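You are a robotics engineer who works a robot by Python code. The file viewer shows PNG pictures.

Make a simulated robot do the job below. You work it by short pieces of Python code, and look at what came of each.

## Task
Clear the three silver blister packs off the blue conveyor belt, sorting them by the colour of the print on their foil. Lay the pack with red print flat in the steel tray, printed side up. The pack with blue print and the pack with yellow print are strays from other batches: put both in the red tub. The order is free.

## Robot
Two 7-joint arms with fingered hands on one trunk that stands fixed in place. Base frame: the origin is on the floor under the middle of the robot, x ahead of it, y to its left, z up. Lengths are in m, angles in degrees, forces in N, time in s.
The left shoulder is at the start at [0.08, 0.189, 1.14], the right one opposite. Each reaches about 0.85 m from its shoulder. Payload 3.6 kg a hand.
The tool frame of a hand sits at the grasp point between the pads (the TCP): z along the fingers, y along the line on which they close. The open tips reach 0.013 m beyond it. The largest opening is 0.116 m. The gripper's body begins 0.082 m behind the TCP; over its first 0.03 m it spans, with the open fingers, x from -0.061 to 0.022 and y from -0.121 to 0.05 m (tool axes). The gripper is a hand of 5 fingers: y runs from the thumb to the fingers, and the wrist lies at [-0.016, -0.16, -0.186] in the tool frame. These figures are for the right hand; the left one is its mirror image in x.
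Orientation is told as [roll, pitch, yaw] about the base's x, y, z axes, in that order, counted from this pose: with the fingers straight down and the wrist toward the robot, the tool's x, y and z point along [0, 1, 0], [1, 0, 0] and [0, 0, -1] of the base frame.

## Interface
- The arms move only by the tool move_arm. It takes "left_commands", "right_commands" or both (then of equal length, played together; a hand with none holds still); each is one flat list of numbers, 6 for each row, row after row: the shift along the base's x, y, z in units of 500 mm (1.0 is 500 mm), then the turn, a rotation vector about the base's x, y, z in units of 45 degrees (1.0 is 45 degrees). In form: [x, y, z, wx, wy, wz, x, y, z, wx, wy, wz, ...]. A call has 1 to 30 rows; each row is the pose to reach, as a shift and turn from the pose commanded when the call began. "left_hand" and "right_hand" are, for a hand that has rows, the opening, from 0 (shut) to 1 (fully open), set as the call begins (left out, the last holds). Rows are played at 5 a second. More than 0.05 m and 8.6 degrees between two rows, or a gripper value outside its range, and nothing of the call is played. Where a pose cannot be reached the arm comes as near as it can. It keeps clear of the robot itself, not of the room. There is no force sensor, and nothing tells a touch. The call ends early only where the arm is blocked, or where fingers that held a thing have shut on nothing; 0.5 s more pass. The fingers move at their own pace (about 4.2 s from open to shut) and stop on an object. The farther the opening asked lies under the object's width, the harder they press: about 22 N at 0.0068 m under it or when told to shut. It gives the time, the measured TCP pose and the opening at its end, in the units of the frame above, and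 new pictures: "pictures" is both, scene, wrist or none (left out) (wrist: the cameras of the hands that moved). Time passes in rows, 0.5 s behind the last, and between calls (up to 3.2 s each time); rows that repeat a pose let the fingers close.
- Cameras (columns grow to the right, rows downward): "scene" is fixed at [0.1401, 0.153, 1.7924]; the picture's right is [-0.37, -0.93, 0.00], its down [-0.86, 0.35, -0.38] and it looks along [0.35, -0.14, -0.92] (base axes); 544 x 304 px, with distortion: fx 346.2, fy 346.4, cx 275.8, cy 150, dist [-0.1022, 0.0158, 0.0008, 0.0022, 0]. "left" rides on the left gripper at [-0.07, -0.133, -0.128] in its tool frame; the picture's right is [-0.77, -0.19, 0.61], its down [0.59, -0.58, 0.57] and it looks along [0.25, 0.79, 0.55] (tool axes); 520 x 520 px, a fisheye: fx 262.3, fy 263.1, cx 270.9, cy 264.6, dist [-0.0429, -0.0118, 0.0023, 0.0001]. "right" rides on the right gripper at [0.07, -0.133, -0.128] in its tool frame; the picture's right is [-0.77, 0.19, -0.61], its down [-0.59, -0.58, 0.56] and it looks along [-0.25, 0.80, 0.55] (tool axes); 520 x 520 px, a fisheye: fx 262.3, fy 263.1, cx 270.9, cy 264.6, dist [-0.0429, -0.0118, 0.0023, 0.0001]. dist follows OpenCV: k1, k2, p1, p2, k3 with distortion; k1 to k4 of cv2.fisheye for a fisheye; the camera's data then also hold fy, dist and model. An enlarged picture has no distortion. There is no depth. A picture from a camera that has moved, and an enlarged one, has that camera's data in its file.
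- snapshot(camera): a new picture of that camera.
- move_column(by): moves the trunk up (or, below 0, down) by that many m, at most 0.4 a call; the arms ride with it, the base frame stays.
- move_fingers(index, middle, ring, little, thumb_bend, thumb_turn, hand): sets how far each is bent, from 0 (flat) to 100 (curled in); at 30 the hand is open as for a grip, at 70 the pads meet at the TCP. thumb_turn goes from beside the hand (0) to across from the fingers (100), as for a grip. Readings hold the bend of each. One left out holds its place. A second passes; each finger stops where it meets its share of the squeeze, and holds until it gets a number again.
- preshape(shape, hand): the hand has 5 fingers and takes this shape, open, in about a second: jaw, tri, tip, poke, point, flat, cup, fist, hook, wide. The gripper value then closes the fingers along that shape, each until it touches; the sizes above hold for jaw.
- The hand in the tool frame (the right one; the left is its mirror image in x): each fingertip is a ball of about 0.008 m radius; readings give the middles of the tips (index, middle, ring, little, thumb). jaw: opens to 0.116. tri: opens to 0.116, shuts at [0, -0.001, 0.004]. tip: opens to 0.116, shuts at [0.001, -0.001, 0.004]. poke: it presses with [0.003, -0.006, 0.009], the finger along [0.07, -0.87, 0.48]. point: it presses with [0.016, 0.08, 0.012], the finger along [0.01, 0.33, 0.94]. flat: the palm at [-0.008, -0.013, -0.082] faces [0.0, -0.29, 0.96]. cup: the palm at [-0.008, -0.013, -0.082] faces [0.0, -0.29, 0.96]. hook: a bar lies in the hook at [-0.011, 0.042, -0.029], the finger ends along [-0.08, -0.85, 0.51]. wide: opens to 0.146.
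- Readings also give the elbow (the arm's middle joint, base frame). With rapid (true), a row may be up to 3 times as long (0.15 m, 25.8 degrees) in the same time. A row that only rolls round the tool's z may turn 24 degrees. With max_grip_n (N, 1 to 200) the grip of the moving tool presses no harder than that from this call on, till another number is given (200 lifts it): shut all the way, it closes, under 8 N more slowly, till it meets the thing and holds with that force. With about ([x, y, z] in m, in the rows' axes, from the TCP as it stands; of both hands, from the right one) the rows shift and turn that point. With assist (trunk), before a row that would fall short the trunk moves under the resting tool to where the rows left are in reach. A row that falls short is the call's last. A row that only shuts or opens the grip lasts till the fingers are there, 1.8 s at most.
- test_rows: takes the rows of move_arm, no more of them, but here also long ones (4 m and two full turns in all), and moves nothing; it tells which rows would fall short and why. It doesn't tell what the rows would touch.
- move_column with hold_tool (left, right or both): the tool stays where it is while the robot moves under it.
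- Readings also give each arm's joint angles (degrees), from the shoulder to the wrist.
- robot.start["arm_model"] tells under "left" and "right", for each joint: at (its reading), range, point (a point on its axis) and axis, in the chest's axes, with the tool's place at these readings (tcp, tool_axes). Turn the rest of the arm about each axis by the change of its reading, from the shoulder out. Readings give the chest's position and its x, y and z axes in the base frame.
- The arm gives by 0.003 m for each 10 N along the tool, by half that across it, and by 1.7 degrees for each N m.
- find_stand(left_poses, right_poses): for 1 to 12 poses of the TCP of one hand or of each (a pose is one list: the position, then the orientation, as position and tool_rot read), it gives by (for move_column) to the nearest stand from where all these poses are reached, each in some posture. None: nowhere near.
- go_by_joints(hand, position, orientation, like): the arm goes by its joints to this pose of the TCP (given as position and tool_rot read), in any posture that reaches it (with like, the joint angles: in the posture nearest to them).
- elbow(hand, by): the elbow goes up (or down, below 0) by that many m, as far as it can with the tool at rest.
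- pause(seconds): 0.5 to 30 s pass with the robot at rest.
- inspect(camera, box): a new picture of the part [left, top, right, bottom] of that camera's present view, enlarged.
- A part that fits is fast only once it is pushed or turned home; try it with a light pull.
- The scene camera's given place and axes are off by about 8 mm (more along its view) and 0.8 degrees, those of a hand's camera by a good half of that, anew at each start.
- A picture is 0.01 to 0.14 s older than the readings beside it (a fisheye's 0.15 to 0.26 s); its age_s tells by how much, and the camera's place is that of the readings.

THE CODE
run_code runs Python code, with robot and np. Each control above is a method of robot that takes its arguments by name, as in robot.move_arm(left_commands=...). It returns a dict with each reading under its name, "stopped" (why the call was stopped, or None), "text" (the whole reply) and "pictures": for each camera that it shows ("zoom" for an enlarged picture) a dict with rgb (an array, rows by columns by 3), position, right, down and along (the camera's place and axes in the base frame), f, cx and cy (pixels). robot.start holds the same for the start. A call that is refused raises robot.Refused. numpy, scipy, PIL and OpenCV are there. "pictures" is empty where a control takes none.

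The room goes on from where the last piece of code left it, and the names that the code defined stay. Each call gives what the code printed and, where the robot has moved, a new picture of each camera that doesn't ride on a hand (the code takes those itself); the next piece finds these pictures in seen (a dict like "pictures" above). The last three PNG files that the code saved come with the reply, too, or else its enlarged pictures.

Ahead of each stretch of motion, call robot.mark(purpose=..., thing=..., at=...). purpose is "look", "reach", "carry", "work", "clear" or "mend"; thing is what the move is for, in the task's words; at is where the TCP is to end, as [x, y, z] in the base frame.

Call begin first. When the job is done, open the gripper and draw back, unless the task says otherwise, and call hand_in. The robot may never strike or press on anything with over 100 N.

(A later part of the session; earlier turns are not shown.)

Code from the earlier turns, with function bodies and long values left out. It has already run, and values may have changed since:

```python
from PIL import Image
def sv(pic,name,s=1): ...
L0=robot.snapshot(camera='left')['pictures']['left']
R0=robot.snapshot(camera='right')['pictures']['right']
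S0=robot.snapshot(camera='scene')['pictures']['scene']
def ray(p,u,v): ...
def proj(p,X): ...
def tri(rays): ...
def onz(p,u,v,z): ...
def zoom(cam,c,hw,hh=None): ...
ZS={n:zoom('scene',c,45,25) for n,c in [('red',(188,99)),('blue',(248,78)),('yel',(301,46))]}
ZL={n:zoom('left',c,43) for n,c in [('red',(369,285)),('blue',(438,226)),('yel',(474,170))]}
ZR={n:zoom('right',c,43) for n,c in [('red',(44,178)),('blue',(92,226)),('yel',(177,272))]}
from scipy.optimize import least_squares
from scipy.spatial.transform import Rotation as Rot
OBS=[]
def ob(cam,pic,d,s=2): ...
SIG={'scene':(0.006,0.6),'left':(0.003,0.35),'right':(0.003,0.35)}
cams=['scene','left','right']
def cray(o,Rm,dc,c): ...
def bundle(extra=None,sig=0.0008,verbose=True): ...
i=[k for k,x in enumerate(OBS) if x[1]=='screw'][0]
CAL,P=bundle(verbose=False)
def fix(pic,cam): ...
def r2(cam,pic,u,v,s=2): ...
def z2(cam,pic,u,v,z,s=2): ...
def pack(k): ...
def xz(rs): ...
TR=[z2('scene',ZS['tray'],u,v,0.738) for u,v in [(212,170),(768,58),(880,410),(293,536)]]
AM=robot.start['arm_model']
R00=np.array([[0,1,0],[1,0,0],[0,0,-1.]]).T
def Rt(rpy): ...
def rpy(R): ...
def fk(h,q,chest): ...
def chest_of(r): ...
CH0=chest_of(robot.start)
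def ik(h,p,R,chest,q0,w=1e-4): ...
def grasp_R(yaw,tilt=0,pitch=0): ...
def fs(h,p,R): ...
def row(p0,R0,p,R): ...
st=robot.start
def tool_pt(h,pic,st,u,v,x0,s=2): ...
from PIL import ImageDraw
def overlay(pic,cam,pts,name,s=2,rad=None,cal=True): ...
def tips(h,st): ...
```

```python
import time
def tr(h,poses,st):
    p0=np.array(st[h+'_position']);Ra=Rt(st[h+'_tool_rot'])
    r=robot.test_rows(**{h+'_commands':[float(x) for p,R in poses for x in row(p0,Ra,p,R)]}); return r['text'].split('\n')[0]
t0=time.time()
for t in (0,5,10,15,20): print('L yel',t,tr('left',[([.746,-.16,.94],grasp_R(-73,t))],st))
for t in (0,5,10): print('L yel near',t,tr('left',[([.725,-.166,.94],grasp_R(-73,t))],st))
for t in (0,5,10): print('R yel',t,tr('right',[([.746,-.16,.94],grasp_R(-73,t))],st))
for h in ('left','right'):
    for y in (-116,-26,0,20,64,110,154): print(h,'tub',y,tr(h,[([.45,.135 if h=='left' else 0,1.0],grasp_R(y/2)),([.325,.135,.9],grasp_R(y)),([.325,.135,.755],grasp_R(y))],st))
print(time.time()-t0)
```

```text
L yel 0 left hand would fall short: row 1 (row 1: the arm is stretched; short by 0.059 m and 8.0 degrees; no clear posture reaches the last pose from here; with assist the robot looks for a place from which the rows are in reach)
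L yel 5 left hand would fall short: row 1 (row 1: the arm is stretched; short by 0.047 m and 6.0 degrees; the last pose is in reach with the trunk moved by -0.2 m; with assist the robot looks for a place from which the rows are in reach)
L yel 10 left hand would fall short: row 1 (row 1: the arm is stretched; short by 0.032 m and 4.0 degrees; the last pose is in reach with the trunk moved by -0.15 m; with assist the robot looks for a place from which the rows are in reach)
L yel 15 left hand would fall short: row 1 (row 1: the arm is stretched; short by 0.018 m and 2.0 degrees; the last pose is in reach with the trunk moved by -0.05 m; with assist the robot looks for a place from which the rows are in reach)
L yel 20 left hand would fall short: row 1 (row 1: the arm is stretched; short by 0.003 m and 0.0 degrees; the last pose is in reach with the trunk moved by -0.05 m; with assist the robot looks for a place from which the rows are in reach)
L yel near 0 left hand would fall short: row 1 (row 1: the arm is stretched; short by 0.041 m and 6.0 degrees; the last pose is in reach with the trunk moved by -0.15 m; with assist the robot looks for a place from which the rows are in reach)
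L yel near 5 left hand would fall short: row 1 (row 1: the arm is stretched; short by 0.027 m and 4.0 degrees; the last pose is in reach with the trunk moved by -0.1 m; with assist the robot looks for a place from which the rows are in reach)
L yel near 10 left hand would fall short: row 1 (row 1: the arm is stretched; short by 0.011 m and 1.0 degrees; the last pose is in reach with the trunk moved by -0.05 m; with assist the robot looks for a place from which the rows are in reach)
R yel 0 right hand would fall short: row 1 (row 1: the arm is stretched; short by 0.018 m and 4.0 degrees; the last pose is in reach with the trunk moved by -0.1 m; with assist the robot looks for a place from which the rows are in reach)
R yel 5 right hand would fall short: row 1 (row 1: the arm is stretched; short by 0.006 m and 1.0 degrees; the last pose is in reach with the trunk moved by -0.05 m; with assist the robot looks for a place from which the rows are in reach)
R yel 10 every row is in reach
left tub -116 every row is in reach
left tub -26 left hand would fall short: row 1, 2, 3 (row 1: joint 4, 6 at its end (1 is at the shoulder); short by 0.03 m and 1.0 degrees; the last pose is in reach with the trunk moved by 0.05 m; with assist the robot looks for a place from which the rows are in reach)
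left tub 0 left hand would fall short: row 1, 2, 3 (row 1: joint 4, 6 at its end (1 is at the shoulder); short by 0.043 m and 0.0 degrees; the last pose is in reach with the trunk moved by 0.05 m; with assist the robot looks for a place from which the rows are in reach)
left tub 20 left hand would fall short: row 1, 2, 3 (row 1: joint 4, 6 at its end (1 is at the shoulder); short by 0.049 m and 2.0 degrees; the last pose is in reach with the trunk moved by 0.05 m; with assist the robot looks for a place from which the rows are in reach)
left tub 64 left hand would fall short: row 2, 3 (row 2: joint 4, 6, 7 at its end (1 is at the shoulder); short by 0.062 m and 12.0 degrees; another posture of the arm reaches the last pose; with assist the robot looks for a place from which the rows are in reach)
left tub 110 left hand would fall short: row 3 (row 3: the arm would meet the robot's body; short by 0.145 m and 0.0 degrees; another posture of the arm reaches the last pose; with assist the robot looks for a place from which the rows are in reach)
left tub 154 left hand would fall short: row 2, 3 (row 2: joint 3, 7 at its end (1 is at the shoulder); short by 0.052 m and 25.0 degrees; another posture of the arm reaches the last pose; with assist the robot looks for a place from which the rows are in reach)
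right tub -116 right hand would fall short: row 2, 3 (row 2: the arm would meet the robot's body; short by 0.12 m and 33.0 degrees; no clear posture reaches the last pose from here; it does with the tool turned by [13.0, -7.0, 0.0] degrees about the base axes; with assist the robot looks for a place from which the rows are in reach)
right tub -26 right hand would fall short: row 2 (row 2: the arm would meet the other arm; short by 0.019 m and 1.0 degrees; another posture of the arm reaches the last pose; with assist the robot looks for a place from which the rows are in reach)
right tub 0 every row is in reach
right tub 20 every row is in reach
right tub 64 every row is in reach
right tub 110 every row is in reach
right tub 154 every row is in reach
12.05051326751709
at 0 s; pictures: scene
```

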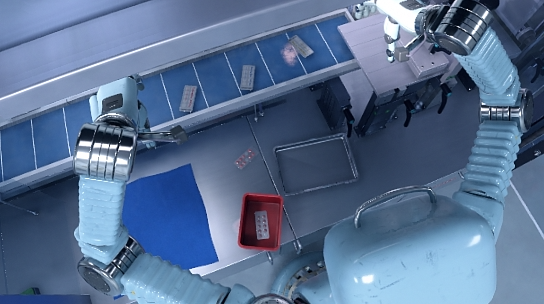

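```python
HOBS=[]  # (cam, hand, name, o,Rm,dc, tool p, tool R, known)
def hob(cam,hand,pic,stt,d,s=2):
    for n,(u,v) in d.items():
        o,dd=ray(pic,(u+.5)/s-.5,(v+.5)/s-.5)
        Rm=np.stack([pic['right'],pic['down'],pic['along']],1);U,_,Vt=np.linalg.svd(Rm); Rm=U@Vt
        known=np.array(stt[hand+'_fingertips'][int(n[3])]) if n.startswith('tip') else np.zeros(3)
        HOBS.append((cam,hand,n,o,Rm,Rm.T@dd,np.array(stt[hand+'_position']),Rt(stt[hand+'_tool_rot']),known))
hob('right','right',ZR['hand'],st,dict(tMCP=(377,518),tIP=(240,722),iDIP=(364,171),iPIP=(442,101),nail=(200,875),tip0=(332,248),tip1=(389,291),tip2=(452,318)))
hob('left','left',ZL['hand'],st,dict(tMCP=(679,529),tIP=(811,716),iDIP=(710,209),iPIP=(628,140),nail=(848,862),tip0=(742,284),tip1=(689,324),tip2=(627,351)))
hob('scene','right',ZS['rh'],st,dict(tMCP=(378,286),tIP=(386,374),iDIP=(184,92),iPIP=(216,57),tip0=(190,138),tip1=(237,123),tip2=(285,99)))
def bundle2(sig=0.0008,verbose=True,show=None):
    names=sorted({n for _,n,*_ in OBS if len({tuple(np.round(x[2],3)) for x in OBS if x[1]==n})>1})
    hn=sorted({x[2] for x in HOBS})
    H0=dict(tMCP=[.014,-.055,-.05],tIP=[.009,-.068,-.018],iDIP=[.018,.072,-.017],iPIP=[.02,.07,-.042],nail=[0,-.075,0])
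    X0=np.array([tri([(o,Rm@dc) for c,m,o,Rm,dc in OBS if m==n])[0] for n in names]+[H0.get(n,[0,0,0]) for n in hn])
    O=[x for x in OBS if x[1] in names]
    ci=np.array([cams.index(x[0]) for x in O]); ni=np.array([names.index(x[1]) for x in O])
    oo=np.array([x[2] for x in O]); RR=np.array([x[3] for x in O]); dc=np.array([x[4] for x in O])
    views=sorted({(x[0],)+tuple(np.round(x[2],3)) for x in O}); vi=np.array([views.index((x[0],)+tuple(np.round(x[2],3))) for x in O]); nv=len(views); nX=X0.size
    def f(x):
        C=x[:18].reshape(3,6);X=x[18:18+nX].reshape(-1,3);V=x[18+nX:].reshape(-1,6)
        CC=C[ci]+V[vi]
        o=oo+np.einsum('nij,nj->ni',RR,CC[:,:3]); d=np.einsum('nij,nj->ni',RR,Rot.from_rotvec(CC[:,3:]).apply(dc))
        v=X[ni]-o; v/=np.linalg.norm(v,axis=1)[:,None]
        r=list((np.cross(v,d)/sig).ravel())
        H=dict(zip(hn,X[len(names):]))
        for cam,hand,n,o,Rm,d,tp,tR,known in HOBS:
            o,d=cray(o,Rm,d,C[cams.index(cam)]); Xw=tp+tR@(known+H[n]*([1,1,1] if hand=='right' else [-1,1,1]))
            r+=list(np.cross(Xw-o,d)/0.0007)
        for n in hn:
            if n.startswith('tip'): r+=list(H[n]/0.001)
        for i,c in enumerate(cams): r+=list(C[i,:3]/SIG[c][0])+list(C[i,3:]/np.radians(SIG[c][1]))
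        r+=list((V[:,:3]/0.0003).ravel())+list((V[:,3:]/np.radians(0.06)).ravel())
        P=dict(zip(names,X))
        W=[P[n] for n in names if n[0]=='w']
        r+=[(w[2]-np.mean([q[2] for q in W]))/0.0003 for w in W]
        for grp in (['p1','p2','p3','p4'],['mat1','mat2'],['rO','bO','yO']):
            m=np.mean([P[n][2] for n in grp]); r+=[(P[n][2]-m)/0.001 for n in grp]
        r+=[(P['g2top'][0]-P['g2mid'][0])/0.001,(P['g2top'][1]-P['g2mid'][1])/0.001]
        return np.array(r)
    s=least_squares(f,np.r_[np.zeros(18),X0.ravel(),np.zeros(6*nv)],loss='soft_l1',f_scale=2,x_scale=0.01)
    C=s.x[:18].reshape(3,6);P=dict(zip(names+hn,s.x[18:18+nX].reshape(-1,3)))
    sd=np.sqrt(np.diag(np.linalg.inv(s.jac.T@s.jac)))
    if verbose:
        for i,c in enumerate(cams): print(c,C[i,:3],np.degrees(C[i,3:]))
        res=np.linalg.norm(s.fun[:3*len(O)].reshape(-1,3),axis=1)
        for j,n in enumerate(names+hn):
            if show is None or n in show or (len(res[ni==j]) and res[ni==j].max()>2.5): print(n,P[n],sd[18+3*j:21+3*j],np.round(res[ni==j],1))
        print('hand res',np.round(np.linalg.norm(s.fun[3*len(O):3*len(O)+3*len(HOBS)].reshape(-1,3),axis=1),1),'cost',s.cost)
    return dict(zip(cams,C)),P
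CAL,P=bundle2()
for k in 'rby': print(k,pack(k))
```

```text
scene [-0.0009  0.0083  0.0185] [-0.3431 -0.3609 -0.2535]
left [ 0.0033 -0.0012 -0.0019] [0.061  0.4014 0.5383]
right [ 0.0005 -0.0023  0.006 ] [ 0.1604 -0.0699  0.0696]
bA [0.7445 0.0232 0.9338] [0.0025 0.0006 0.0024] [0.4 0.  0.2]
bB [ 0.728  -0.0094  0.9339] [0.0024 0.0006 0.0024] [0.7 0.1 0.3]
bC [0.6522 0.0271 0.9332] [0.0022 0.0005 0.0023] [0.6 0.2 0.1]
bD [0.668  0.0594 0.9334] [0.0022 0.0006 0.0024] [0.8 0.1 0.3]
bO [0.6809 0.0421 0.934 ] [0.0023 0.0006 0.0024] [0.2 0.5 0.5]
br2 [0.8506 0.0601 0.9939] [0.0029 0.0007 0.0024] [0.4 0.4]
chute [ 0.7469 -0.2793  0.9694] [0.0029 0.0023 0.0029] [0.3 0.2]
g1top [0.8986 0.0994 1.3057] [0.003  0.0008 0.0016] [0.7 0.6]
g2mid [ 0.894  -0.1879  1.0784] [0.0029 0.0012 0.0022] [0.6 0.6]
g2top [ 0.8944 -0.1886  1.3311] [0.0029 0.0012 0.0016] [0.7 0.7]
lever [ 0.4651 -0.2119  0.8015] [0.002  0.0012 0.0044] [1.6 0.7]
mat1 [0.5963 0.2776 0.723 ] [0.0031 0.0015 0.005 ] [1.2 0.6]
mat2 [0.2737 0.2868 0.7228] [0.0022 0.0016 0.0048] [0.5 1. ]
p1 [0.5667 0.0827 0.7258] [0.0023 0.0008 0.0033] [0.2 0.4 0.4]
p2 [0.5516 0.0757 0.7258] [0.0023 0.0008 0.0033] [0.5 0.5 0.2]
p3 [0.5433 0.1329 0.7258] [0.0023 0.0009 0.0033] [0.2 0.1 0.2]
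p4 [0.5283 0.126  0.7256] [0.0022 0.0009 0.0033] [0.3 0.1 0.2]
rA [0.7405 0.2013 0.9348] [0.0026 0.001  0.0025] [0.4 0.8 0.9]
rB [0.7249 0.1691 0.934 ] [0.0025 0.0009 0.0025] [0.4 0.2 0.1]
rC [0.6496 0.2069 0.9339] [0.0023 0.0009 0.0024] [0.4 0.2 0.5]
rD [0.6661 0.2391 0.9332] [0.0024 0.0011 0.0025] [0.6 0.2 0.1]
rO [0.6785 0.2214 0.9342] [0.0024 0.001  0.0024] [0.1 0.2 0.1]
s1 [ 0.5405 -0.2018  0.7319] [0.0024 0.0013 0.0049] [0.3 0.1]
s2 [ 0.5109 -0.2752  0.7352] [0.0024 0.0018 0.0055] [1.  0.5]
s3 [ 0.4817 -0.2763  0.7326] [0.0023 0.0017 0.0051] [0.2 0.1]
screw [0.697  0.0602 0.7254] [0.0027 0.0008 0.0035] [0.2 0.3 0.3]
t1 [0.3511 0.1326 0.7284] [0.0021 0.001  0.0048] [0. 0.]
t2 [0.3468 0.1167 0.7278] [0.002  0.001  0.0048] [0.1 0.1]
t3 [0.2978 0.1475 0.728 ] [0.0021 0.0011 0.0046] [0.2 0.1]
t4 [0.3068 0.1274 0.7271] [0.0021 0.001  0.0046] [0. 0.]
w0 [0.8139 0.2599 0.9267] [0.0029 0.0014 0.0026] [0.2 0.1]
w1 [0.8134 0.1596 0.9268] [0.0029 0.0009 0.0026] [0. 0.]
w2 [0.8132 0.0598 0.9267] [0.0028 0.0007 0.0026] [0.4 0.6]
w3 [ 0.8133 -0.0408  0.9267] [0.0028 0.0009 0.0026] [0.6 0.3]
w4 [ 0.8127 -0.1404  0.9268] [0.0027 0.0011 0.0026] [0.1 0.3 0.7 0.5]
w5 [ 0.8126 -0.2407  0.9268] [0.0028 0.0016 0.0026] [0.3 0.2]
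yA [ 0.7097 -0.1893  0.9341] [0.0024 0.0011 0.0025] [0.  0.3 0.2]
yB [ 0.6988 -0.155   0.9339] [0.0023 0.001  0.0025] [0.2 0.2 0. ]
yC [ 0.7784 -0.1307  0.9345] [0.0026 0.001  0.0026] [0.5 0.3 0.1]
yD [ 0.7892 -0.1651  0.9346] [0.0027 0.0011 0.0026] [0.2 0.4 0.3]
yO [ 0.7684 -0.161   0.9344] [0.0026 0.0011 0.0025] [0.8 0.2 0.3]
iDIP [ 0.0168  0.0672 -0.0181] [0.0011 0.002  0.0015] []
iPIP [ 0.021   0.0497 -0.0526] [0.001  0.0018 0.0013] []
nail [ 0.0125 -0.0866 -0.0216] [0.0094 0.007  0.017 ] []
tIP [ 0.019  -0.0753 -0.0335] [0.0048 0.0047 0.0081] []
tMCP [ 0.0161 -0.0534 -0.0499] [0.0024 0.0029 0.0034] []
tip0 [-0.0004 -0.0001 -0.0002] [0.0007 0.0008 0.0008] []
tip1 [-0.0004 -0.0002  0.0001] [0.0007 0.0008 0.0008] []
tip2 [-0.0003 -0.0001 -0.0004] [0.0007 0.0008 0.0008] []
hand res [0.6 0.3 0.5 0.2 0.2 0.5 0.5 0.7 0.  0.2 0.5 0.8 0.2 0.5 0.3 0.2 0.6 0.4
 0.9 0.9 0.1 0.5 0.4] cost 22.851528867626026
r (array([0.6953, 0.2041, 0.934 ]), np.float64(-26.789571564653848), np.float64(0.08388220372633863), np.float64(0.036005426121080465))
b (array([0.6982, 0.0251, 0.9336]), np.float64(-25.483039518855247), np.float64(0.08439053347928557), np.float64(0.036242967034659644))
y (array([ 0.744 , -0.16  ,  0.9343]), np.float64(-163.03009977408675), np.float64(0.08313881350031384), np.float64(0.03602223224066629))
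at 0 s; pictures: none, as the robot has not moved
```

```python
print('tub corner',tri([r2('scene',ZS['tub'],421,83),r2('left',ZL['tub'],443,153)]),tri([r2('scene',ZS['tub'],712,106),r2('left',ZL['tub'],880,212)]),tri([r2('scene',ZS['tub'],370,505),r2('left',ZL['tub'],722,745)]))
RIM=0.791
T=[z2('scene',ZS['tub'],u,v,RIM) for u,v in [(412,74),(724,98),(687,541),(361,513)]]; TC=np.mean(T,0); print(TC,[np.linalg.norm(T[i]-T[i-1]) for i in range(4)])
print('floor',[z2('scene',ZS['tub'],u,v,0.725) for u,v in [(440,135),(706,158),(672,520)]])
print('tray',tri([r2('scene',ZS['tray'],233,166),r2('left',ZL['mid'],686,343),r2('right',ZR['mid'],763,567)]))
TR=[z2('scene',ZS['tray'],u,v,0.742) for u,v in [(212,170),(768,58),(880,410),(293,536)]]; print(TR,np.mean(TR,0))
TY=np.radians(-26.1); TU=np.array([np.cos(TY),np.sin(TY),0]); TV=np.array([-np.sin(TY),np.cos(TY),0])
def chain(pts,n=4): 
    pts=np.array(pts,float); return np.vstack([np.linspace(pts[i],pts[i+1],n) for i in range(len(pts)-1)])
HS=np.vstack([chain([(.009,.031,.009,.008),(.009,.043,-.01,.009),(.011,.04,-.045,.01),(.012,.005,-.085,.012)]),
 chain([(-.01,.031,.008,.008),(-.01,.048,-.008,.009),(-.01,.052,-.045,.01),(-.01,.01,-.085,.012)]),
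 chain([(-.028,-.02,-.04,.008),(-.03,.018,-.027,.01),(-.03,.005,-.085,.012)]),chain([(-.044,-.02,-.05,.008),(-.048,.012,-.04,.01),(-.049,0,-.085,.012),(-.049,-.08,-.11,.012)]),
 chain([(0,-.031,.008,.008),(0,-.04,.006,.008),(0,-.05,-.015,.011),(0,-.053,-.05,.014),(0,-.06,-.1,.02)])])
def tubclear(p,R,off,mirror=False,S=None):
    S=HS if S is None else S
    S=np.vstack([S,[(off+a*.039,b*.015,.009,.003) for a in(-1,1) for b in (-1,1)]]).copy()
    if mirror: S[:,0]*=-1
    X=p+S[:,:3]@R.T-TC; d=np.clip(-X[:,2],0,None)
    e=np.minimum(.073-d*.09-abs(X@TU),.053-d*.09-abs(X@TV)); h=np.clip(X[:,2],0,None)
    return (np.where(h>0,np.hypot(np.clip(e,0,None),h),e)-S[:,3]).min()
from scipy.optimize import minimize
for yaw in (-40,-26,-10,0,15,30,45,64,80,100,115,130,140,154):
    out=[]
    for z in (.75,.76,.77,.78,.79):
        best=max((minimize(lambda x:-tubclear(np.array([TC[0]+x[0],TC[1]+x[1],z]),grasp_R(yaw),-.005),x0,method='Nelder-Mead',options=dict(initial_simplex=np.array([x0,x0+[.01,0],x0+[0,.01]]))) for x0 in [np.zeros(2)]),key=lambda s:-s.fun)
        out.append(round(-best.fun*1000,1))
    print(yaw,out)
```

```text
tub corner (array([0.4106, 0.1441, 0.79  ]), [7.722485397024164e-05, 7.722485397041866e-05]) (array([0.3666, 0.0556, 0.792 ]), [4.3406135134257514e-05, 4.340613513430717e-05]) (array([0.2863, 0.2055, 0.7887]), [0.0005709736815051375, 0.0005709736815051997])
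[0.3263 0.1304 0.791 ] [np.float64(0.14459566749763553), np.float64(0.10584749430964455), np.float64(0.14499192754861756), np.float64(0.10472222268079835)]
floor [array([0.4081, 0.1434, 0.725 ]), array([0.3652, 0.0579, 0.725 ]), array([0.2531, 0.1152, 0.725 ])]
tray (array([ 0.5368, -0.0031,  0.7427]), [0.00012813648587331136, 9.927604425700773e-05, 3.715665405100768e-05])
[array([0.5387, 0.0053, 0.742 ]), array([ 0.5006, -0.2262,  0.742 ]), array([ 0.3476, -0.2007,  0.742 ]), array([0.3853, 0.0321, 0.742 ])] [ 0.4431 -0.0974  0.742 ]
-40 [np.float64(1.2), np.float64(3.4), np.float64(5.8), np.float64(6.7), np.float64(7.6)]
-26 [np.float64(3.2), np.float64(5.2), np.float64(8.3), np.float64(9.2), np.float64(10.1)]
-10 [np.float64(3.9), np.float64(4.8), np.float64(5.7), np.float64(6.6), np.float64(7.5)]
0 [np.float64(3.9), np.float64(4.8), np.float64(5.7), np.float64(6.6), np.float64(7.5)]
15 [np.float64(4.3), np.float64(5.2), np.float64(6.1), np.float64(7.0), np.float64(8.7)]
30 [np.float64(-1.5), np.float64(-0.2), np.float64(1.1), np.float64(2.2), np.float64(6.1)]
45 [np.float64(-5.9), np.float64(-4.6), np.float64(-3.2), np.float64(-2.0), np.float64(2.6)]
64 [np.float64(-10.2), np.float64(-8.5), np.float64(-7.1), np.float64(-5.3), np.float64(-0.5)]
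80 [np.float64(-9.5), np.float64(-7.9), np.float64(-6.6), np.float64(-4.9), np.float64(-0.2)]
100 [np.float64(-3.3), np.float64(-2.0), np.float64(-0.5), np.float64(0.7), np.float64(4.2)]
115 [np.float64(2.6), np.float64(4.9), np.float64(6.7), np.float64(7.8), np.float64(9.3)]
130 [np.float64(1.3), np.float64(3.5), np.float64(5.6), np.float64(6.5), np.float64(7.4)]
140 [np.float64(1.2), np.float64(3.4), np.float64(5.8), np.float64(6.7), np.float64(7.6)]
154 [np.float64(3.2), np.float64(5.2), np.float64(8.3), np.float64(9.2), np.float64(10.1)]
at 0 s; pictures: none, as the robot has not moved
```

```python
from scipy.interpolate import PchipInterpolator
CMD={h:[np.array(st[h+'_position']),Rt(st[h+'_tool_rot'])] for h in ('left','right')}
ANG={'right':np.zeros(3),'left':np.zeros(3)}
def plan(h,way,v=0.042,w=7.8,nmin=3):
    # way: list of (pos,(yaw,tilt,pitch)); smooth path with eased ends
    K=np.array([np.r_[CMD[h][0],ANG[h]]]+[np.r_[p,a] for p,a in way])
    d=np.maximum(np.linalg.norm(np.diff(K[:,:3],axis=0),axis=1)/v,np.linalg.norm(np.diff(K[:,3:],axis=0),axis=1)/w)
    s=np.r_[0,np.cumsum(np.maximum(d,1e-6)**.7)]; F=PchipInterpolator(s,K); ss=np.linspace(0,s[-1],600); Q=F(ss)
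    L=np.r_[0,np.cumsum(np.maximum(np.linalg.norm(np.diff(Q[:,:3],axis=0),axis=1)/v,np.linalg.norm(np.diff(Q[:,3:],axis=0),axis=1)/w))]
    n=max(nmin,int(np.ceil(L[-1]+2)))
    wts=np.minimum(1,np.minimum(np.arange(1,n+1),np.arange(n,0,-1))/3); u=np.cumsum(wts)/wts.sum()*L[-1]
    return F(np.interp(u,L,ss))
def rows_of(h,Q): return [float(x) for q in Q for x in row(*CMD[h],q[:3],grasp_R(*q[3:]))]
def check(h,Q): return robot.test_rows(**{h+'_commands':rows_of(h,Q)})['text']
def show(r,h='right'):
    for k in ('stopped','t',h+'_position',h+'_tool_rot',h+'_opening',h+'_bend',h+'_fingertips',h+'_joint angles',h+'_elbow','chest position'): print(k,r.get(k))
def go(h,Q,hand=None,**kw):
    global last
    a={h+'_commands':rows_of(h,Q)}
    if hand is not None: a[h+'_hand']=float(hand)
    last=robot.move_arm(**a,**kw)
    CMD[h]=[Q[-1][:3].copy(),grasp_R(*Q[-1][3:])]; ANG[h]=Q[-1][3:].copy()
    show(last,h)
    extra=[l for l in last['text'].split('\n') if not l.startswith(('left_','right_','t:','chest','trunk travel'))]
    print(extra); return last
Q=plan('right',[([.665,-.03,1.07],(52,0,0)),([.695,.0265,.985],(64.5,0,0))])
print(len(Q)); c=check('right',Q); print(c)
if 'every row' in c:
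    robot.mark(purpose='reach',thing='blister pack with blue print',at=[.695,.0265,.944])
    r=robot.preshape(shape='tri',hand='right'); show(r)
    r=go('right',Q,hand=.52)
    st1=r
    R1=robot.snapshot(camera='right')['pictures']['right']; overlay(R1,'right',[P['b'+x] for x in 'ABCDO']+list(tips('right',st1)),'R1.png')
```

```text
12
every row is in reach
right fingertips at the last pose, as now bent (base frame): [[0.715, 0.09, 0.982], [0.732, 0.081, 0.982], [0.748, 0.074, 0.987], [0.763, 0.067, 1.007], [0.666, -0.034, 0.983]]
stopped None
t 0.9
right_position [0.545, -0.2404, 1.1691]
right_tool_rot [0.1, 0.0, 0.0]
right_opening 0.1066
right_bend [30.0, 30.0, 93.0, 92.0, 36.0, 98.0]
right_fingertips [[0.01, 0.0658, 0.005], [-0.01, 0.066, 0.0046], [-0.0269, -0.0253, -0.0473], [-0.0385, -0.0284, -0.0523], [0.0008, -0.0667, 0.0045]]
right_joint angles [70.7, 67.9, -9.7, 113.4, 65.1, -105.7, 42.7]
right_elbow [0.2843, -0.4271, 1.1455]
chest position [0.0415, -0.0, 1.1331]
stopped None
t 4.1
right_position [0.6936, 0.0256, 0.9854]
right_tool_rot [-0.1, 0.1, 64.4]
right_opening 0.0606
right_bend [49.0, 49.0, 95.0, 96.0, 49.0, 100.0]
right_fingertips [[0.0097, 0.0372, 0.0044], [-0.0092, 0.0384, 0.0051], [-0.0254, -0.0274, -0.052], [-0.0371, -0.0292, -0.0602], [-0.001, -0.0396, 0.0045]]
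right_joint angles [78.9, 26.7, -27.0, 54.9, 77.9, -72.5, -35.2]
right_elbow [0.3858, -0.2352, 1.0793]
chest position [0.0417, 0.0003, 1.1326]
["right joints allow a turn about the tool's z of: [110.0, -10.0]"]
at 4 s; pictures: scene, R1.png
```

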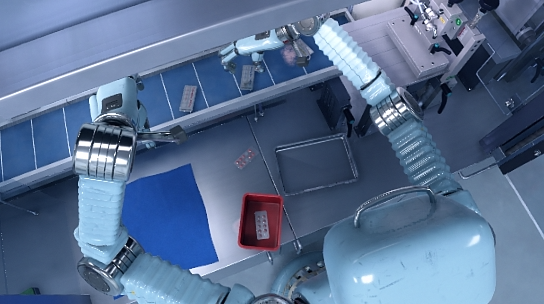

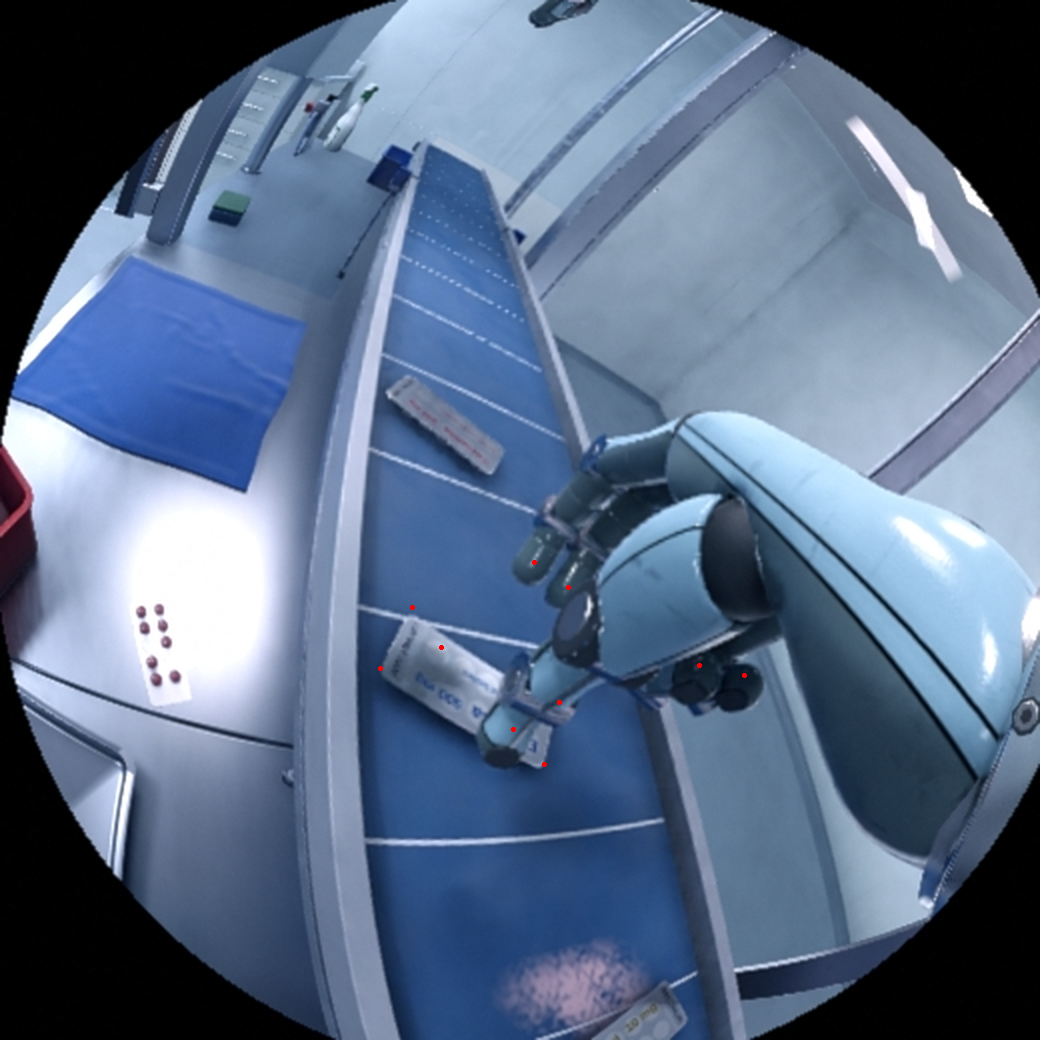

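```python
for pic,s_ in ((R0,st),(R1,st1)):
    R=Rt(s_['right_tool_rot']); print(R.T@(pic['position']-np.array(s_['right_position'])),R.T@pic['along'],R.T@pic['right'])
sn=robot.snapshot(camera='right'); print(sn['text']); print(sn.keys())
Z1={}
Z1['blue']=zoom('right',(235,345),55); Z1['red']=zoom('right',(235,215),58); Z1['pk']=zoom('right',(95,300),62)
for n in Z1: sv(Z1[n],f'z1_{n}.png',2); print(Z1[n]['position'])
```

```text
[ 0.0692 -0.1326 -0.1297] [-0.2493  0.7948  0.5534] [-0.7675  0.1862 -0.6132]
[ 0.0693 -0.1347 -0.128 ] [-0.2467  0.7953  0.5537] [-0.7692  0.1869 -0.6111]
taken
dict_keys(['stopped', 'text', 'taken', 'pictures'])
[ 0.5728 -0.0656  1.1135]
[ 0.5728 -0.0656  1.1135]
[ 0.5728 -0.0656  1.1135]
at 4 s; pictures: z1_blue.png, z1_red.png, z1_pk.png
```

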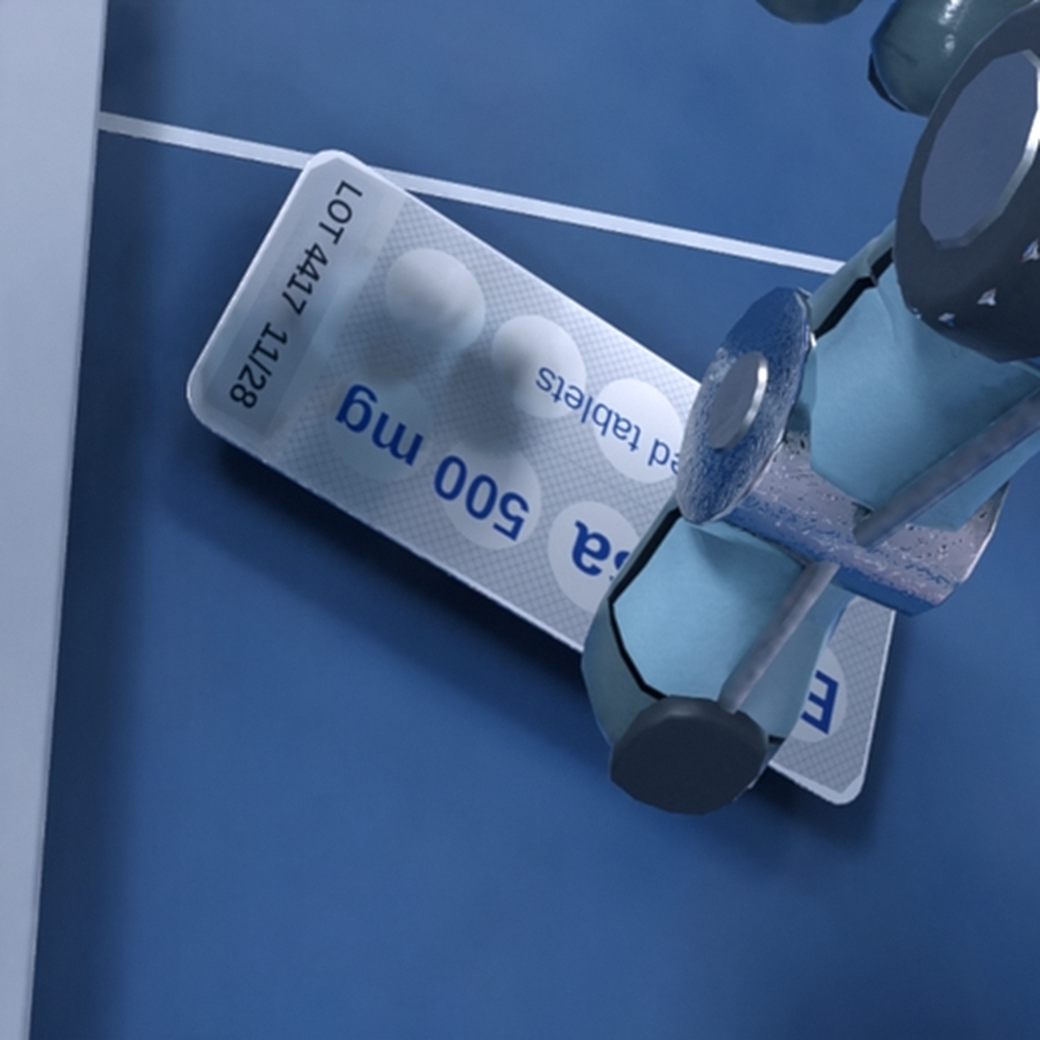

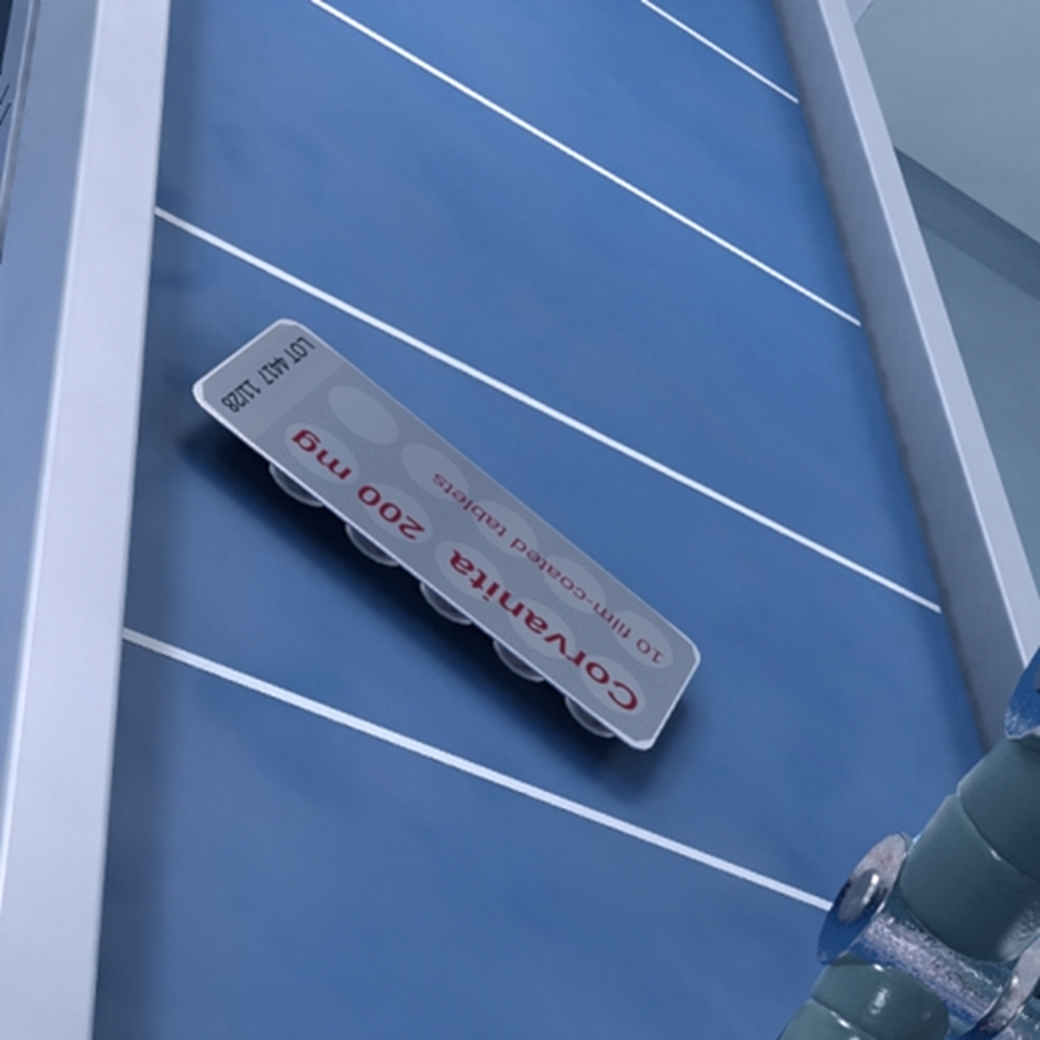

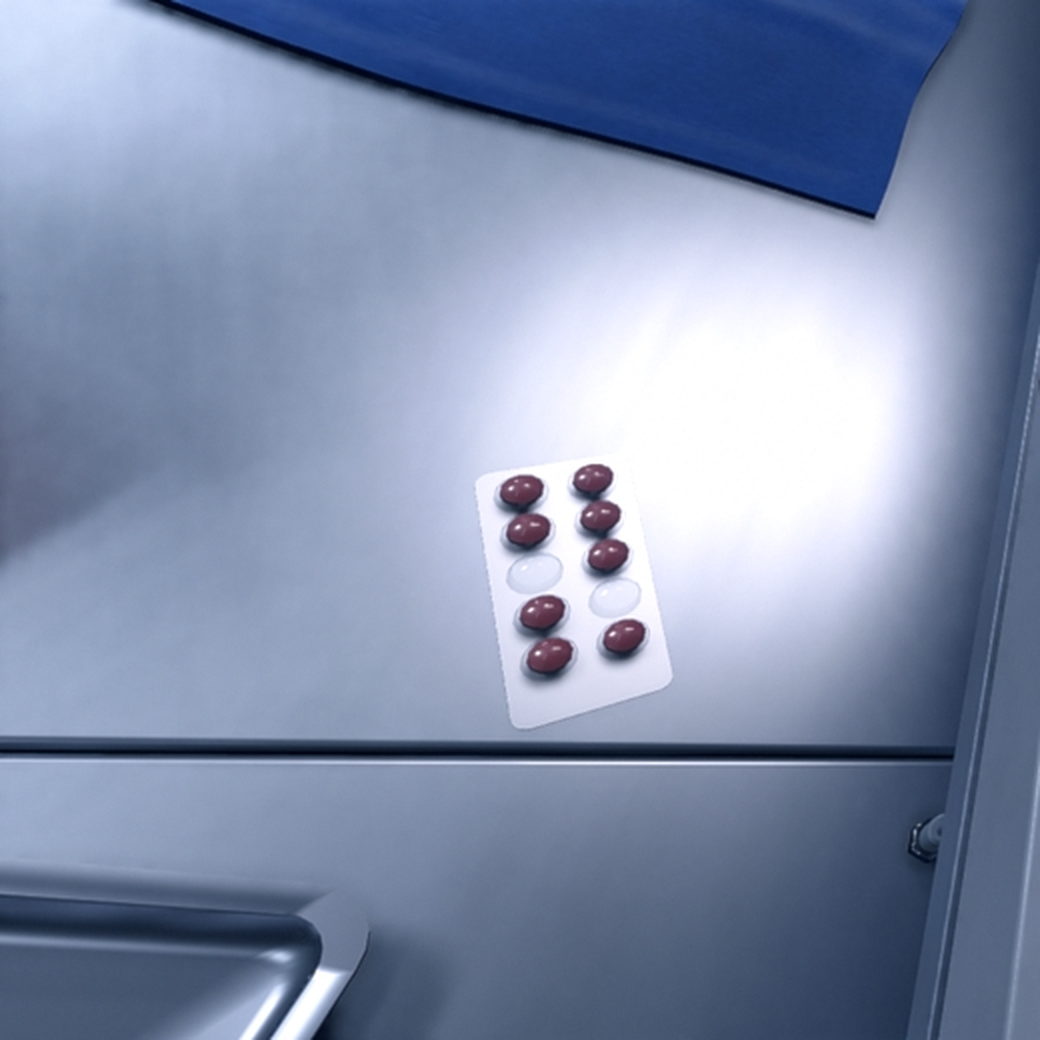

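```python
Z1['yel']=zoom('right',(310,455),58); sv(Z1['yel'],'z1_yel.png',2)
c=proj(fix(L0,'left'),[.695,.026,.975])[0]; Z1['L']=zoom('left',c,40); overlay(Z1['L'],'left',tips('right',st1),'z1_L.png',rad=.008)
c=proj(fix(S0,'scene'),[.695,.026,.985])[0]; Z1['S']=zoom('scene',c,45,25); overlay(Z1['S'],'scene',tips('right',st1),'z1_S.png',rad=.008)
```

```text
at 4 s; pictures: z1_yel.png, z1_L.png, z1_S.png
```

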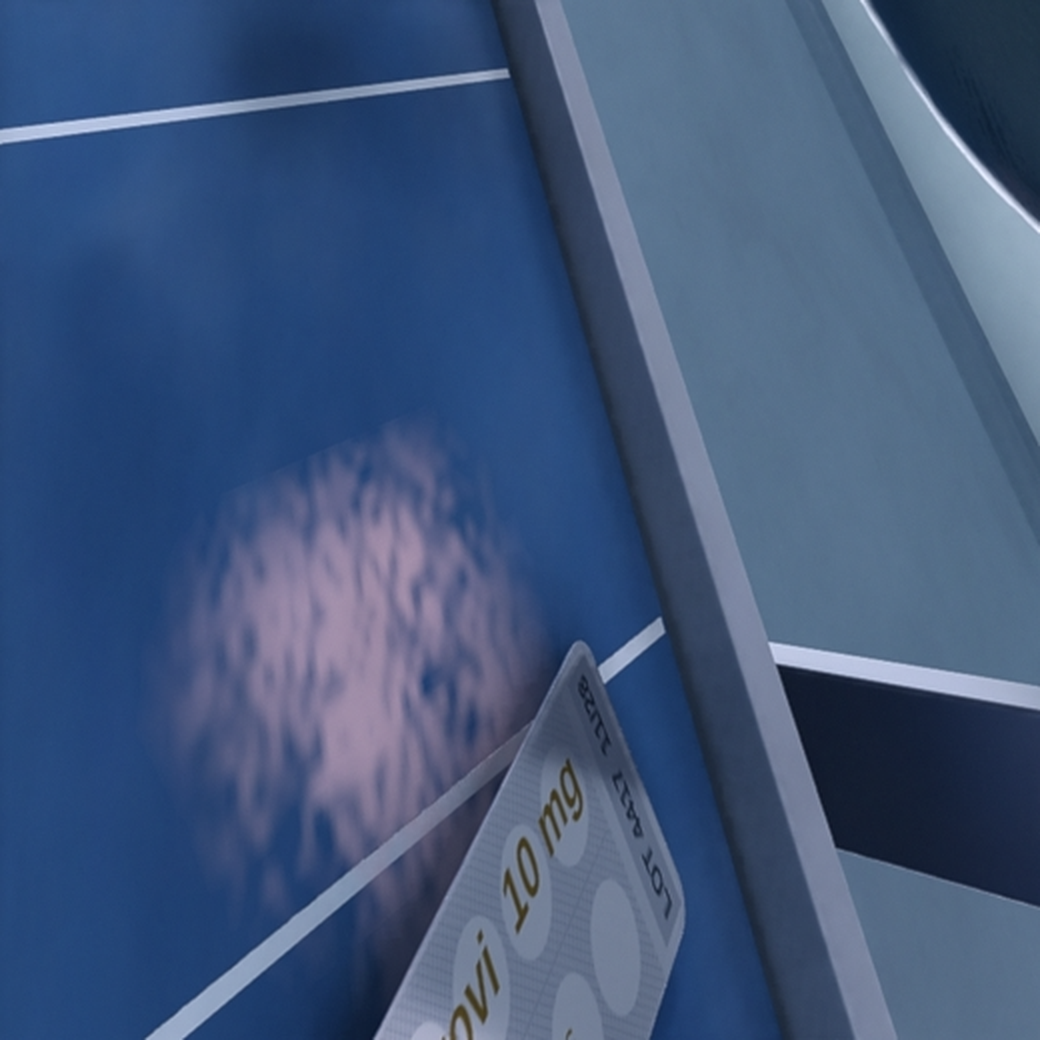

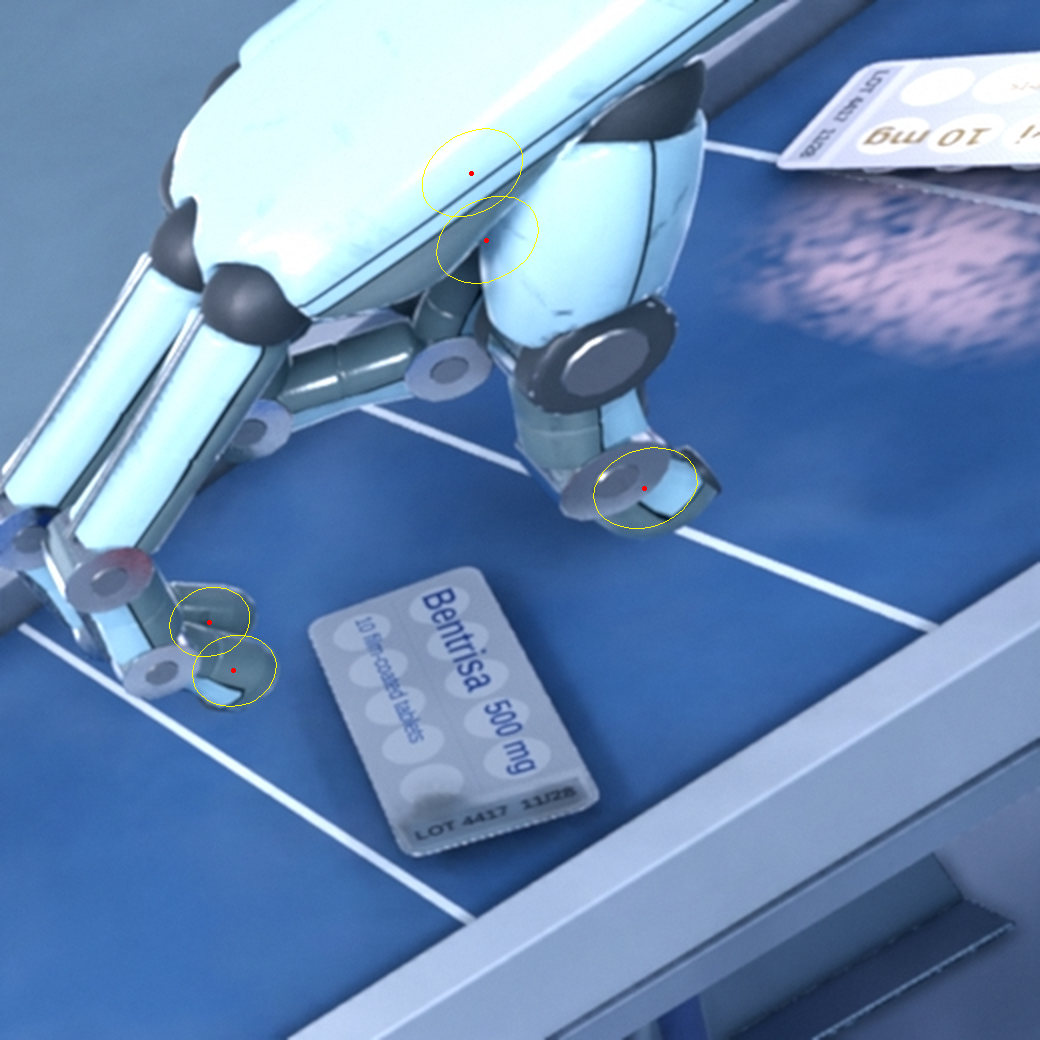

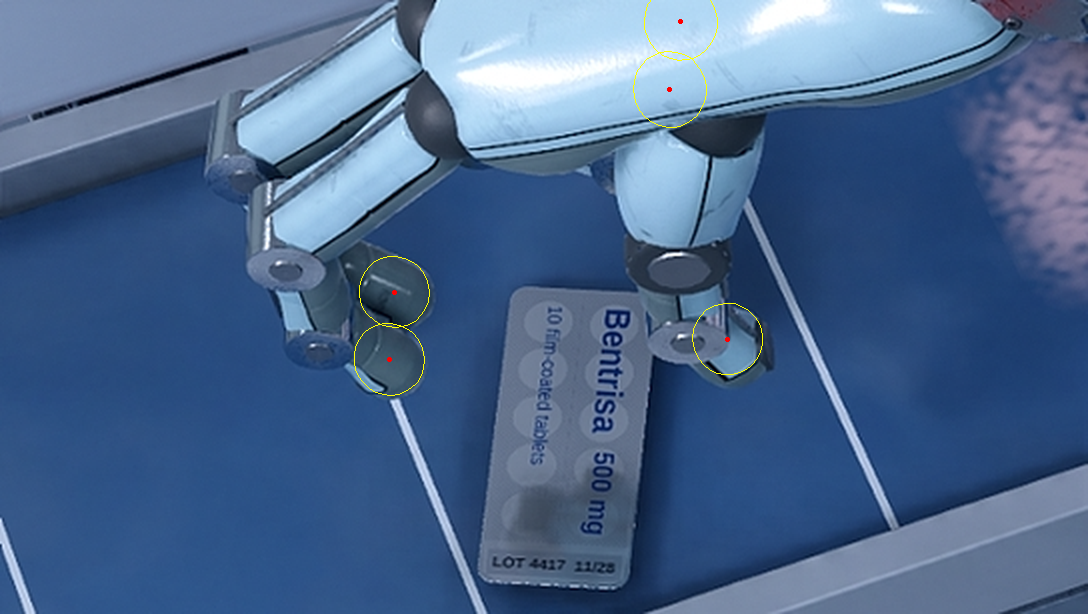

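```python
ob('right',Z1['blue'],dict(bO=(435,300),bD=(323,137),bC=(179,409),bB=(857,813)))
ob('right',Z1['red'],dict(rO=(363,416),rD=(286,313),rC=(186,391),rB=(647,754),rA=(704,654),w0=(940,609),wm1=(860,324)))
ob('right',Z1['pk'],dict(p1=(624,636),p2=(550,655),p3=(593,478),p4=(522,490),mat1=(875,215)))
ob('right',Z1['yel'],dict(w3=(510,73),w4=(664,625),yC=(581,632),yD=(689,918),yO=(615,947)))
hob('left','right',Z1['L'],st1,dict(tip0=(237,674),tip1=(216,619)))
hob('scene','right',Z1['S'],st1,dict(tip0=(389,364),tip1=(399,291)))
hob('right','right',R1,st1,dict(tip0=(530,567),tip1=(562,591)))
ob('right',Z1['blue'],dict(xIP1=(738,400),xMCP1=(980,148))); ob('left',Z1['L'],dict(xIP1=(616,481),xMCP1=(606,361))); ob('scene',Z1['S'],dict(xIP1=(688,343),xMCP1=(679,269)))
import inspect as _i
VS=[0.0007,0.08]
def bundle3(sig=0.0008,show=None):
    names=sorted({n for _,n,*_ in OBS if len({tuple(np.round(x[2],2)) for x in OBS if x[1]==n})>1})
    HO=[x for x in HOBS if x[2] not in('nail',)]
    hn=sorted({x[2] for x in HO})
    H0=dict(tMCP=[.014,-.055,-.05],tIP=[.009,-.068,-.018],iDIP=[.018,.072,-.017],iPIP=[.02,.07,-.042])
    X0=np.array([tri([(o,Rm@dc) for c,m,o,Rm,dc in OBS if m==n])[0] for n in names]+[H0.get(n,[0,0,0]) for n in hn])
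    O=[x for x in OBS if x[1] in names]
    ci=np.array([cams.index(x[0]) for x in O]); ni=np.array([names.index(x[1]) for x in O])
    oo=np.array([x[2] for x in O]); RR=np.array([x[3] for x in O]); dc=np.array([x[4] for x in O])
    key=lambda c,o:(c,)+tuple(np.round(o,3))
    views=sorted({key(x[0],x[2]) for x in O}|{key(x[0],x[3]) for x in HO}|{key('T',x[6]) for x in HO}); vi=np.array([views.index(key(x[0],x[2])) for x in O]); nv=len(views); nX=X0.size
    def f(x):
        C=x[:18].reshape(3,6);X=x[18:18+nX].reshape(-1,3);V=x[18+nX:].reshape(-1,6)
        CC=C[ci]+V[vi]
        o=oo+np.einsum('nij,nj->ni',RR,CC[:,:3]); d=np.einsum('nij,nj->ni',RR,Rot.from_rotvec(CC[:,3:]).apply(dc))
        v=X[ni]-o; v/=np.linalg.norm(v,axis=1)[:,None]
        r=list((np.cross(v,d)/sig).ravel())
        H=dict(zip(hn,X[len(names):]))
        for cam,hand,n,o,Rm,d,tp,tR,known in HO:
            o,d=cray(o,Rm,d,C[cams.index(cam)]+V[views.index(key(cam,o))]); Xw=tp+V[views.index(key('T',tp)),:3]+tR@(known+H[n]*([1,1,1] if hand=='right' else [-1,1,1]))
            r+=list(np.cross(Xw-o,d)/0.0007)
        for n in hn:
            if n.startswith('tip'): r+=list(H[n]/0.001)
        for i,c in enumerate(cams): r+=list(C[i,:3]/SIG[c][0]/[1,1,1.7])+list(C[i,3:]/np.radians(SIG[c][1]))
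        r+=list((V[:,:3]/VS[0]).ravel())+list((V[:,3:]/np.radians(VS[1])).ravel())
        P=dict(zip(names,X))
        W=[P[n] for n in names if n[0]=='w']
        r+=[(w[2]-np.mean([q[2] for q in W]))/0.0003 for w in W]
        for grp in (['p1','p2','p3','p4'],['mat1','mat2'],['rO','bO','yO']):
            m=np.mean([P[n][2] for n in grp]); r+=[(P[n][2]-m)/0.0005 for n in grp]
        r+=[(P['g2top'][0]-P['g2mid'][0])/0.001,(P['g2top'][1]-P['g2mid'][1])/0.001]
        return np.array(r)
    s=least_squares(f,np.r_[np.zeros(18),X0.ravel(),np.zeros(6*nv)],loss='soft_l1',f_scale=2,x_scale=0.01,max_nfev=40)
    C=s.x[:18].reshape(3,6);P=dict(zip(names+hn,s.x[18:18+nX].reshape(-1,3)))
    sd=np.sqrt(np.diag(np.linalg.inv(s.jac.T@s.jac)))
    for i,c in enumerate(cams): print(c,C[i,:3],np.degrees(C[i,3:]))
    res=np.linalg.norm(s.fun[:3*len(O)].reshape(-1,3),axis=1)
    for j,n in enumerate(names+hn):
        if show is None or n in show or (len(res[ni==j]) and res[ni==j].max()>2.5): print(n,P[n],sd[18+3*j:21+3*j],np.round(res[ni==j],1))
    for v,x in zip(views,s.x[18+nX:].reshape(-1,6)): print(v[0],np.array(v[1:]),x[:3])
    print('cost',s.cost)
    return dict(zip(cams,C)),P
CAL,P=bundle3(show=['w0','w1','w2','w3','w4','w5','wm1','p1','mat1','t1','tip0','tip1','xIP1','xMCP1'])
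for k in 'rby': print(k,pack(k))
for n in('xIP1','xMCP1'): print(n,Rt(st1['right_tool_rot']).T@(P[n]-st1['right_position']))
```

```text
scene [0.0001 0.0074 0.0194] [-0.3318 -0.4128 -0.3157]
left [ 0.0032 -0.0018 -0.0005] [-0.0216  0.4438  0.5015]
right [ 0.0014 -0.0029  0.0085] [ 0.1709 -0.0968  0.0022]
mat1 [0.5964 0.277  0.7238] [0.0011 0.0011 0.0018] [1.2 0.4 0.1]
p1 [0.5675 0.0821 0.7251] [0.001  0.0007 0.0016] [0.3 0.5 0.2 0.3]
t1 [0.3519 0.132  0.7282] [0.001  0.001  0.0039] [0. 0.]
w0 [0.8145 0.2596 0.9264] [0.0014 0.0012 0.0012] [0.3 0.6 0.4]
w1 [0.8141 0.1593 0.9263] [0.0014 0.0008 0.0012] [0.3 0.4]
w2 [0.814  0.0595 0.9262] [0.0013 0.0008 0.0012] [0.8 0.9]
w3 [ 0.8144 -0.0406  0.9264] [0.0013 0.0007 0.0012] [1.1 0.5 0.6]
w4 [ 0.8139 -0.1405  0.9264] [0.0013 0.0008 0.0012] [0.1 0.3 0.4 0.6 0.6]
w5 [ 0.8137 -0.2407  0.9263] [0.0015 0.0013 0.0013] [0.3 0.2]
wm1 [0.8148 0.3598 0.9264] [0.0016 0.0017 0.0013] [0.5 0.3]
xIP1 [0.6695 0.0016 0.9976] [0.0009 0.0006 0.001 ] [0.2 0.4 0.3]
xMCP1 [0.6645 0.0035 1.0317] [0.0009 0.0006 0.001 ] [0.2 0.5 0.2]
tip0 [-0.0001  0.0005  0.0003] [0.0006 0.0006 0.0007] []
tip1 [ 0.0001 -0.0004 -0.0002] [0.0006 0.0007 0.0007] []
T [0.528 0.282 1.187] [ 0.0001 -0.0001  0.0001]
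T [ 0.545 -0.241  1.169] [ 0.0003 -0.0003  0.0003]
T [0.694 0.026 0.985] [-0.0004 -0.0002 -0.0003]
left [0.395 0.213 1.314] [ 0.0001 -0.0002  0.    ]
left [0.396 0.214 1.314] [ 0.0001  0.0001 -0.    ]
right [ 0.412 -0.172  1.299] [-0.0002  0.0002 -0.0004]
right [ 0.573 -0.066  1.114] [ 0.0003 -0.0004  0.0006]
scene [0.14  0.153 1.792] [0.     0.0001 0.0001]
cost 39.45059011718138
r (array([0.6964, 0.2038, 0.9331]), np.float64(-26.623972452124836), np.float64(0.08411886819615826), np.float64(0.03603172342509887))
b (array([0.6996, 0.0248, 0.9328]), np.float64(-25.48098323615496), np.float64(0.08381026513811794), np.float64(0.0360262297694031))
y (array([ 0.7452, -0.1604,  0.9336]), np.float64(-163.0192060852708), np.float64(0.08280264606297347), np.float64(0.03602366966837428))
xIP1 [ 0.0114 -0.0321 -0.0121]
xMCP1 [ 0.0166 -0.0326 -0.0463]
at 4 s; pictures: none, as the robot has not moved
```

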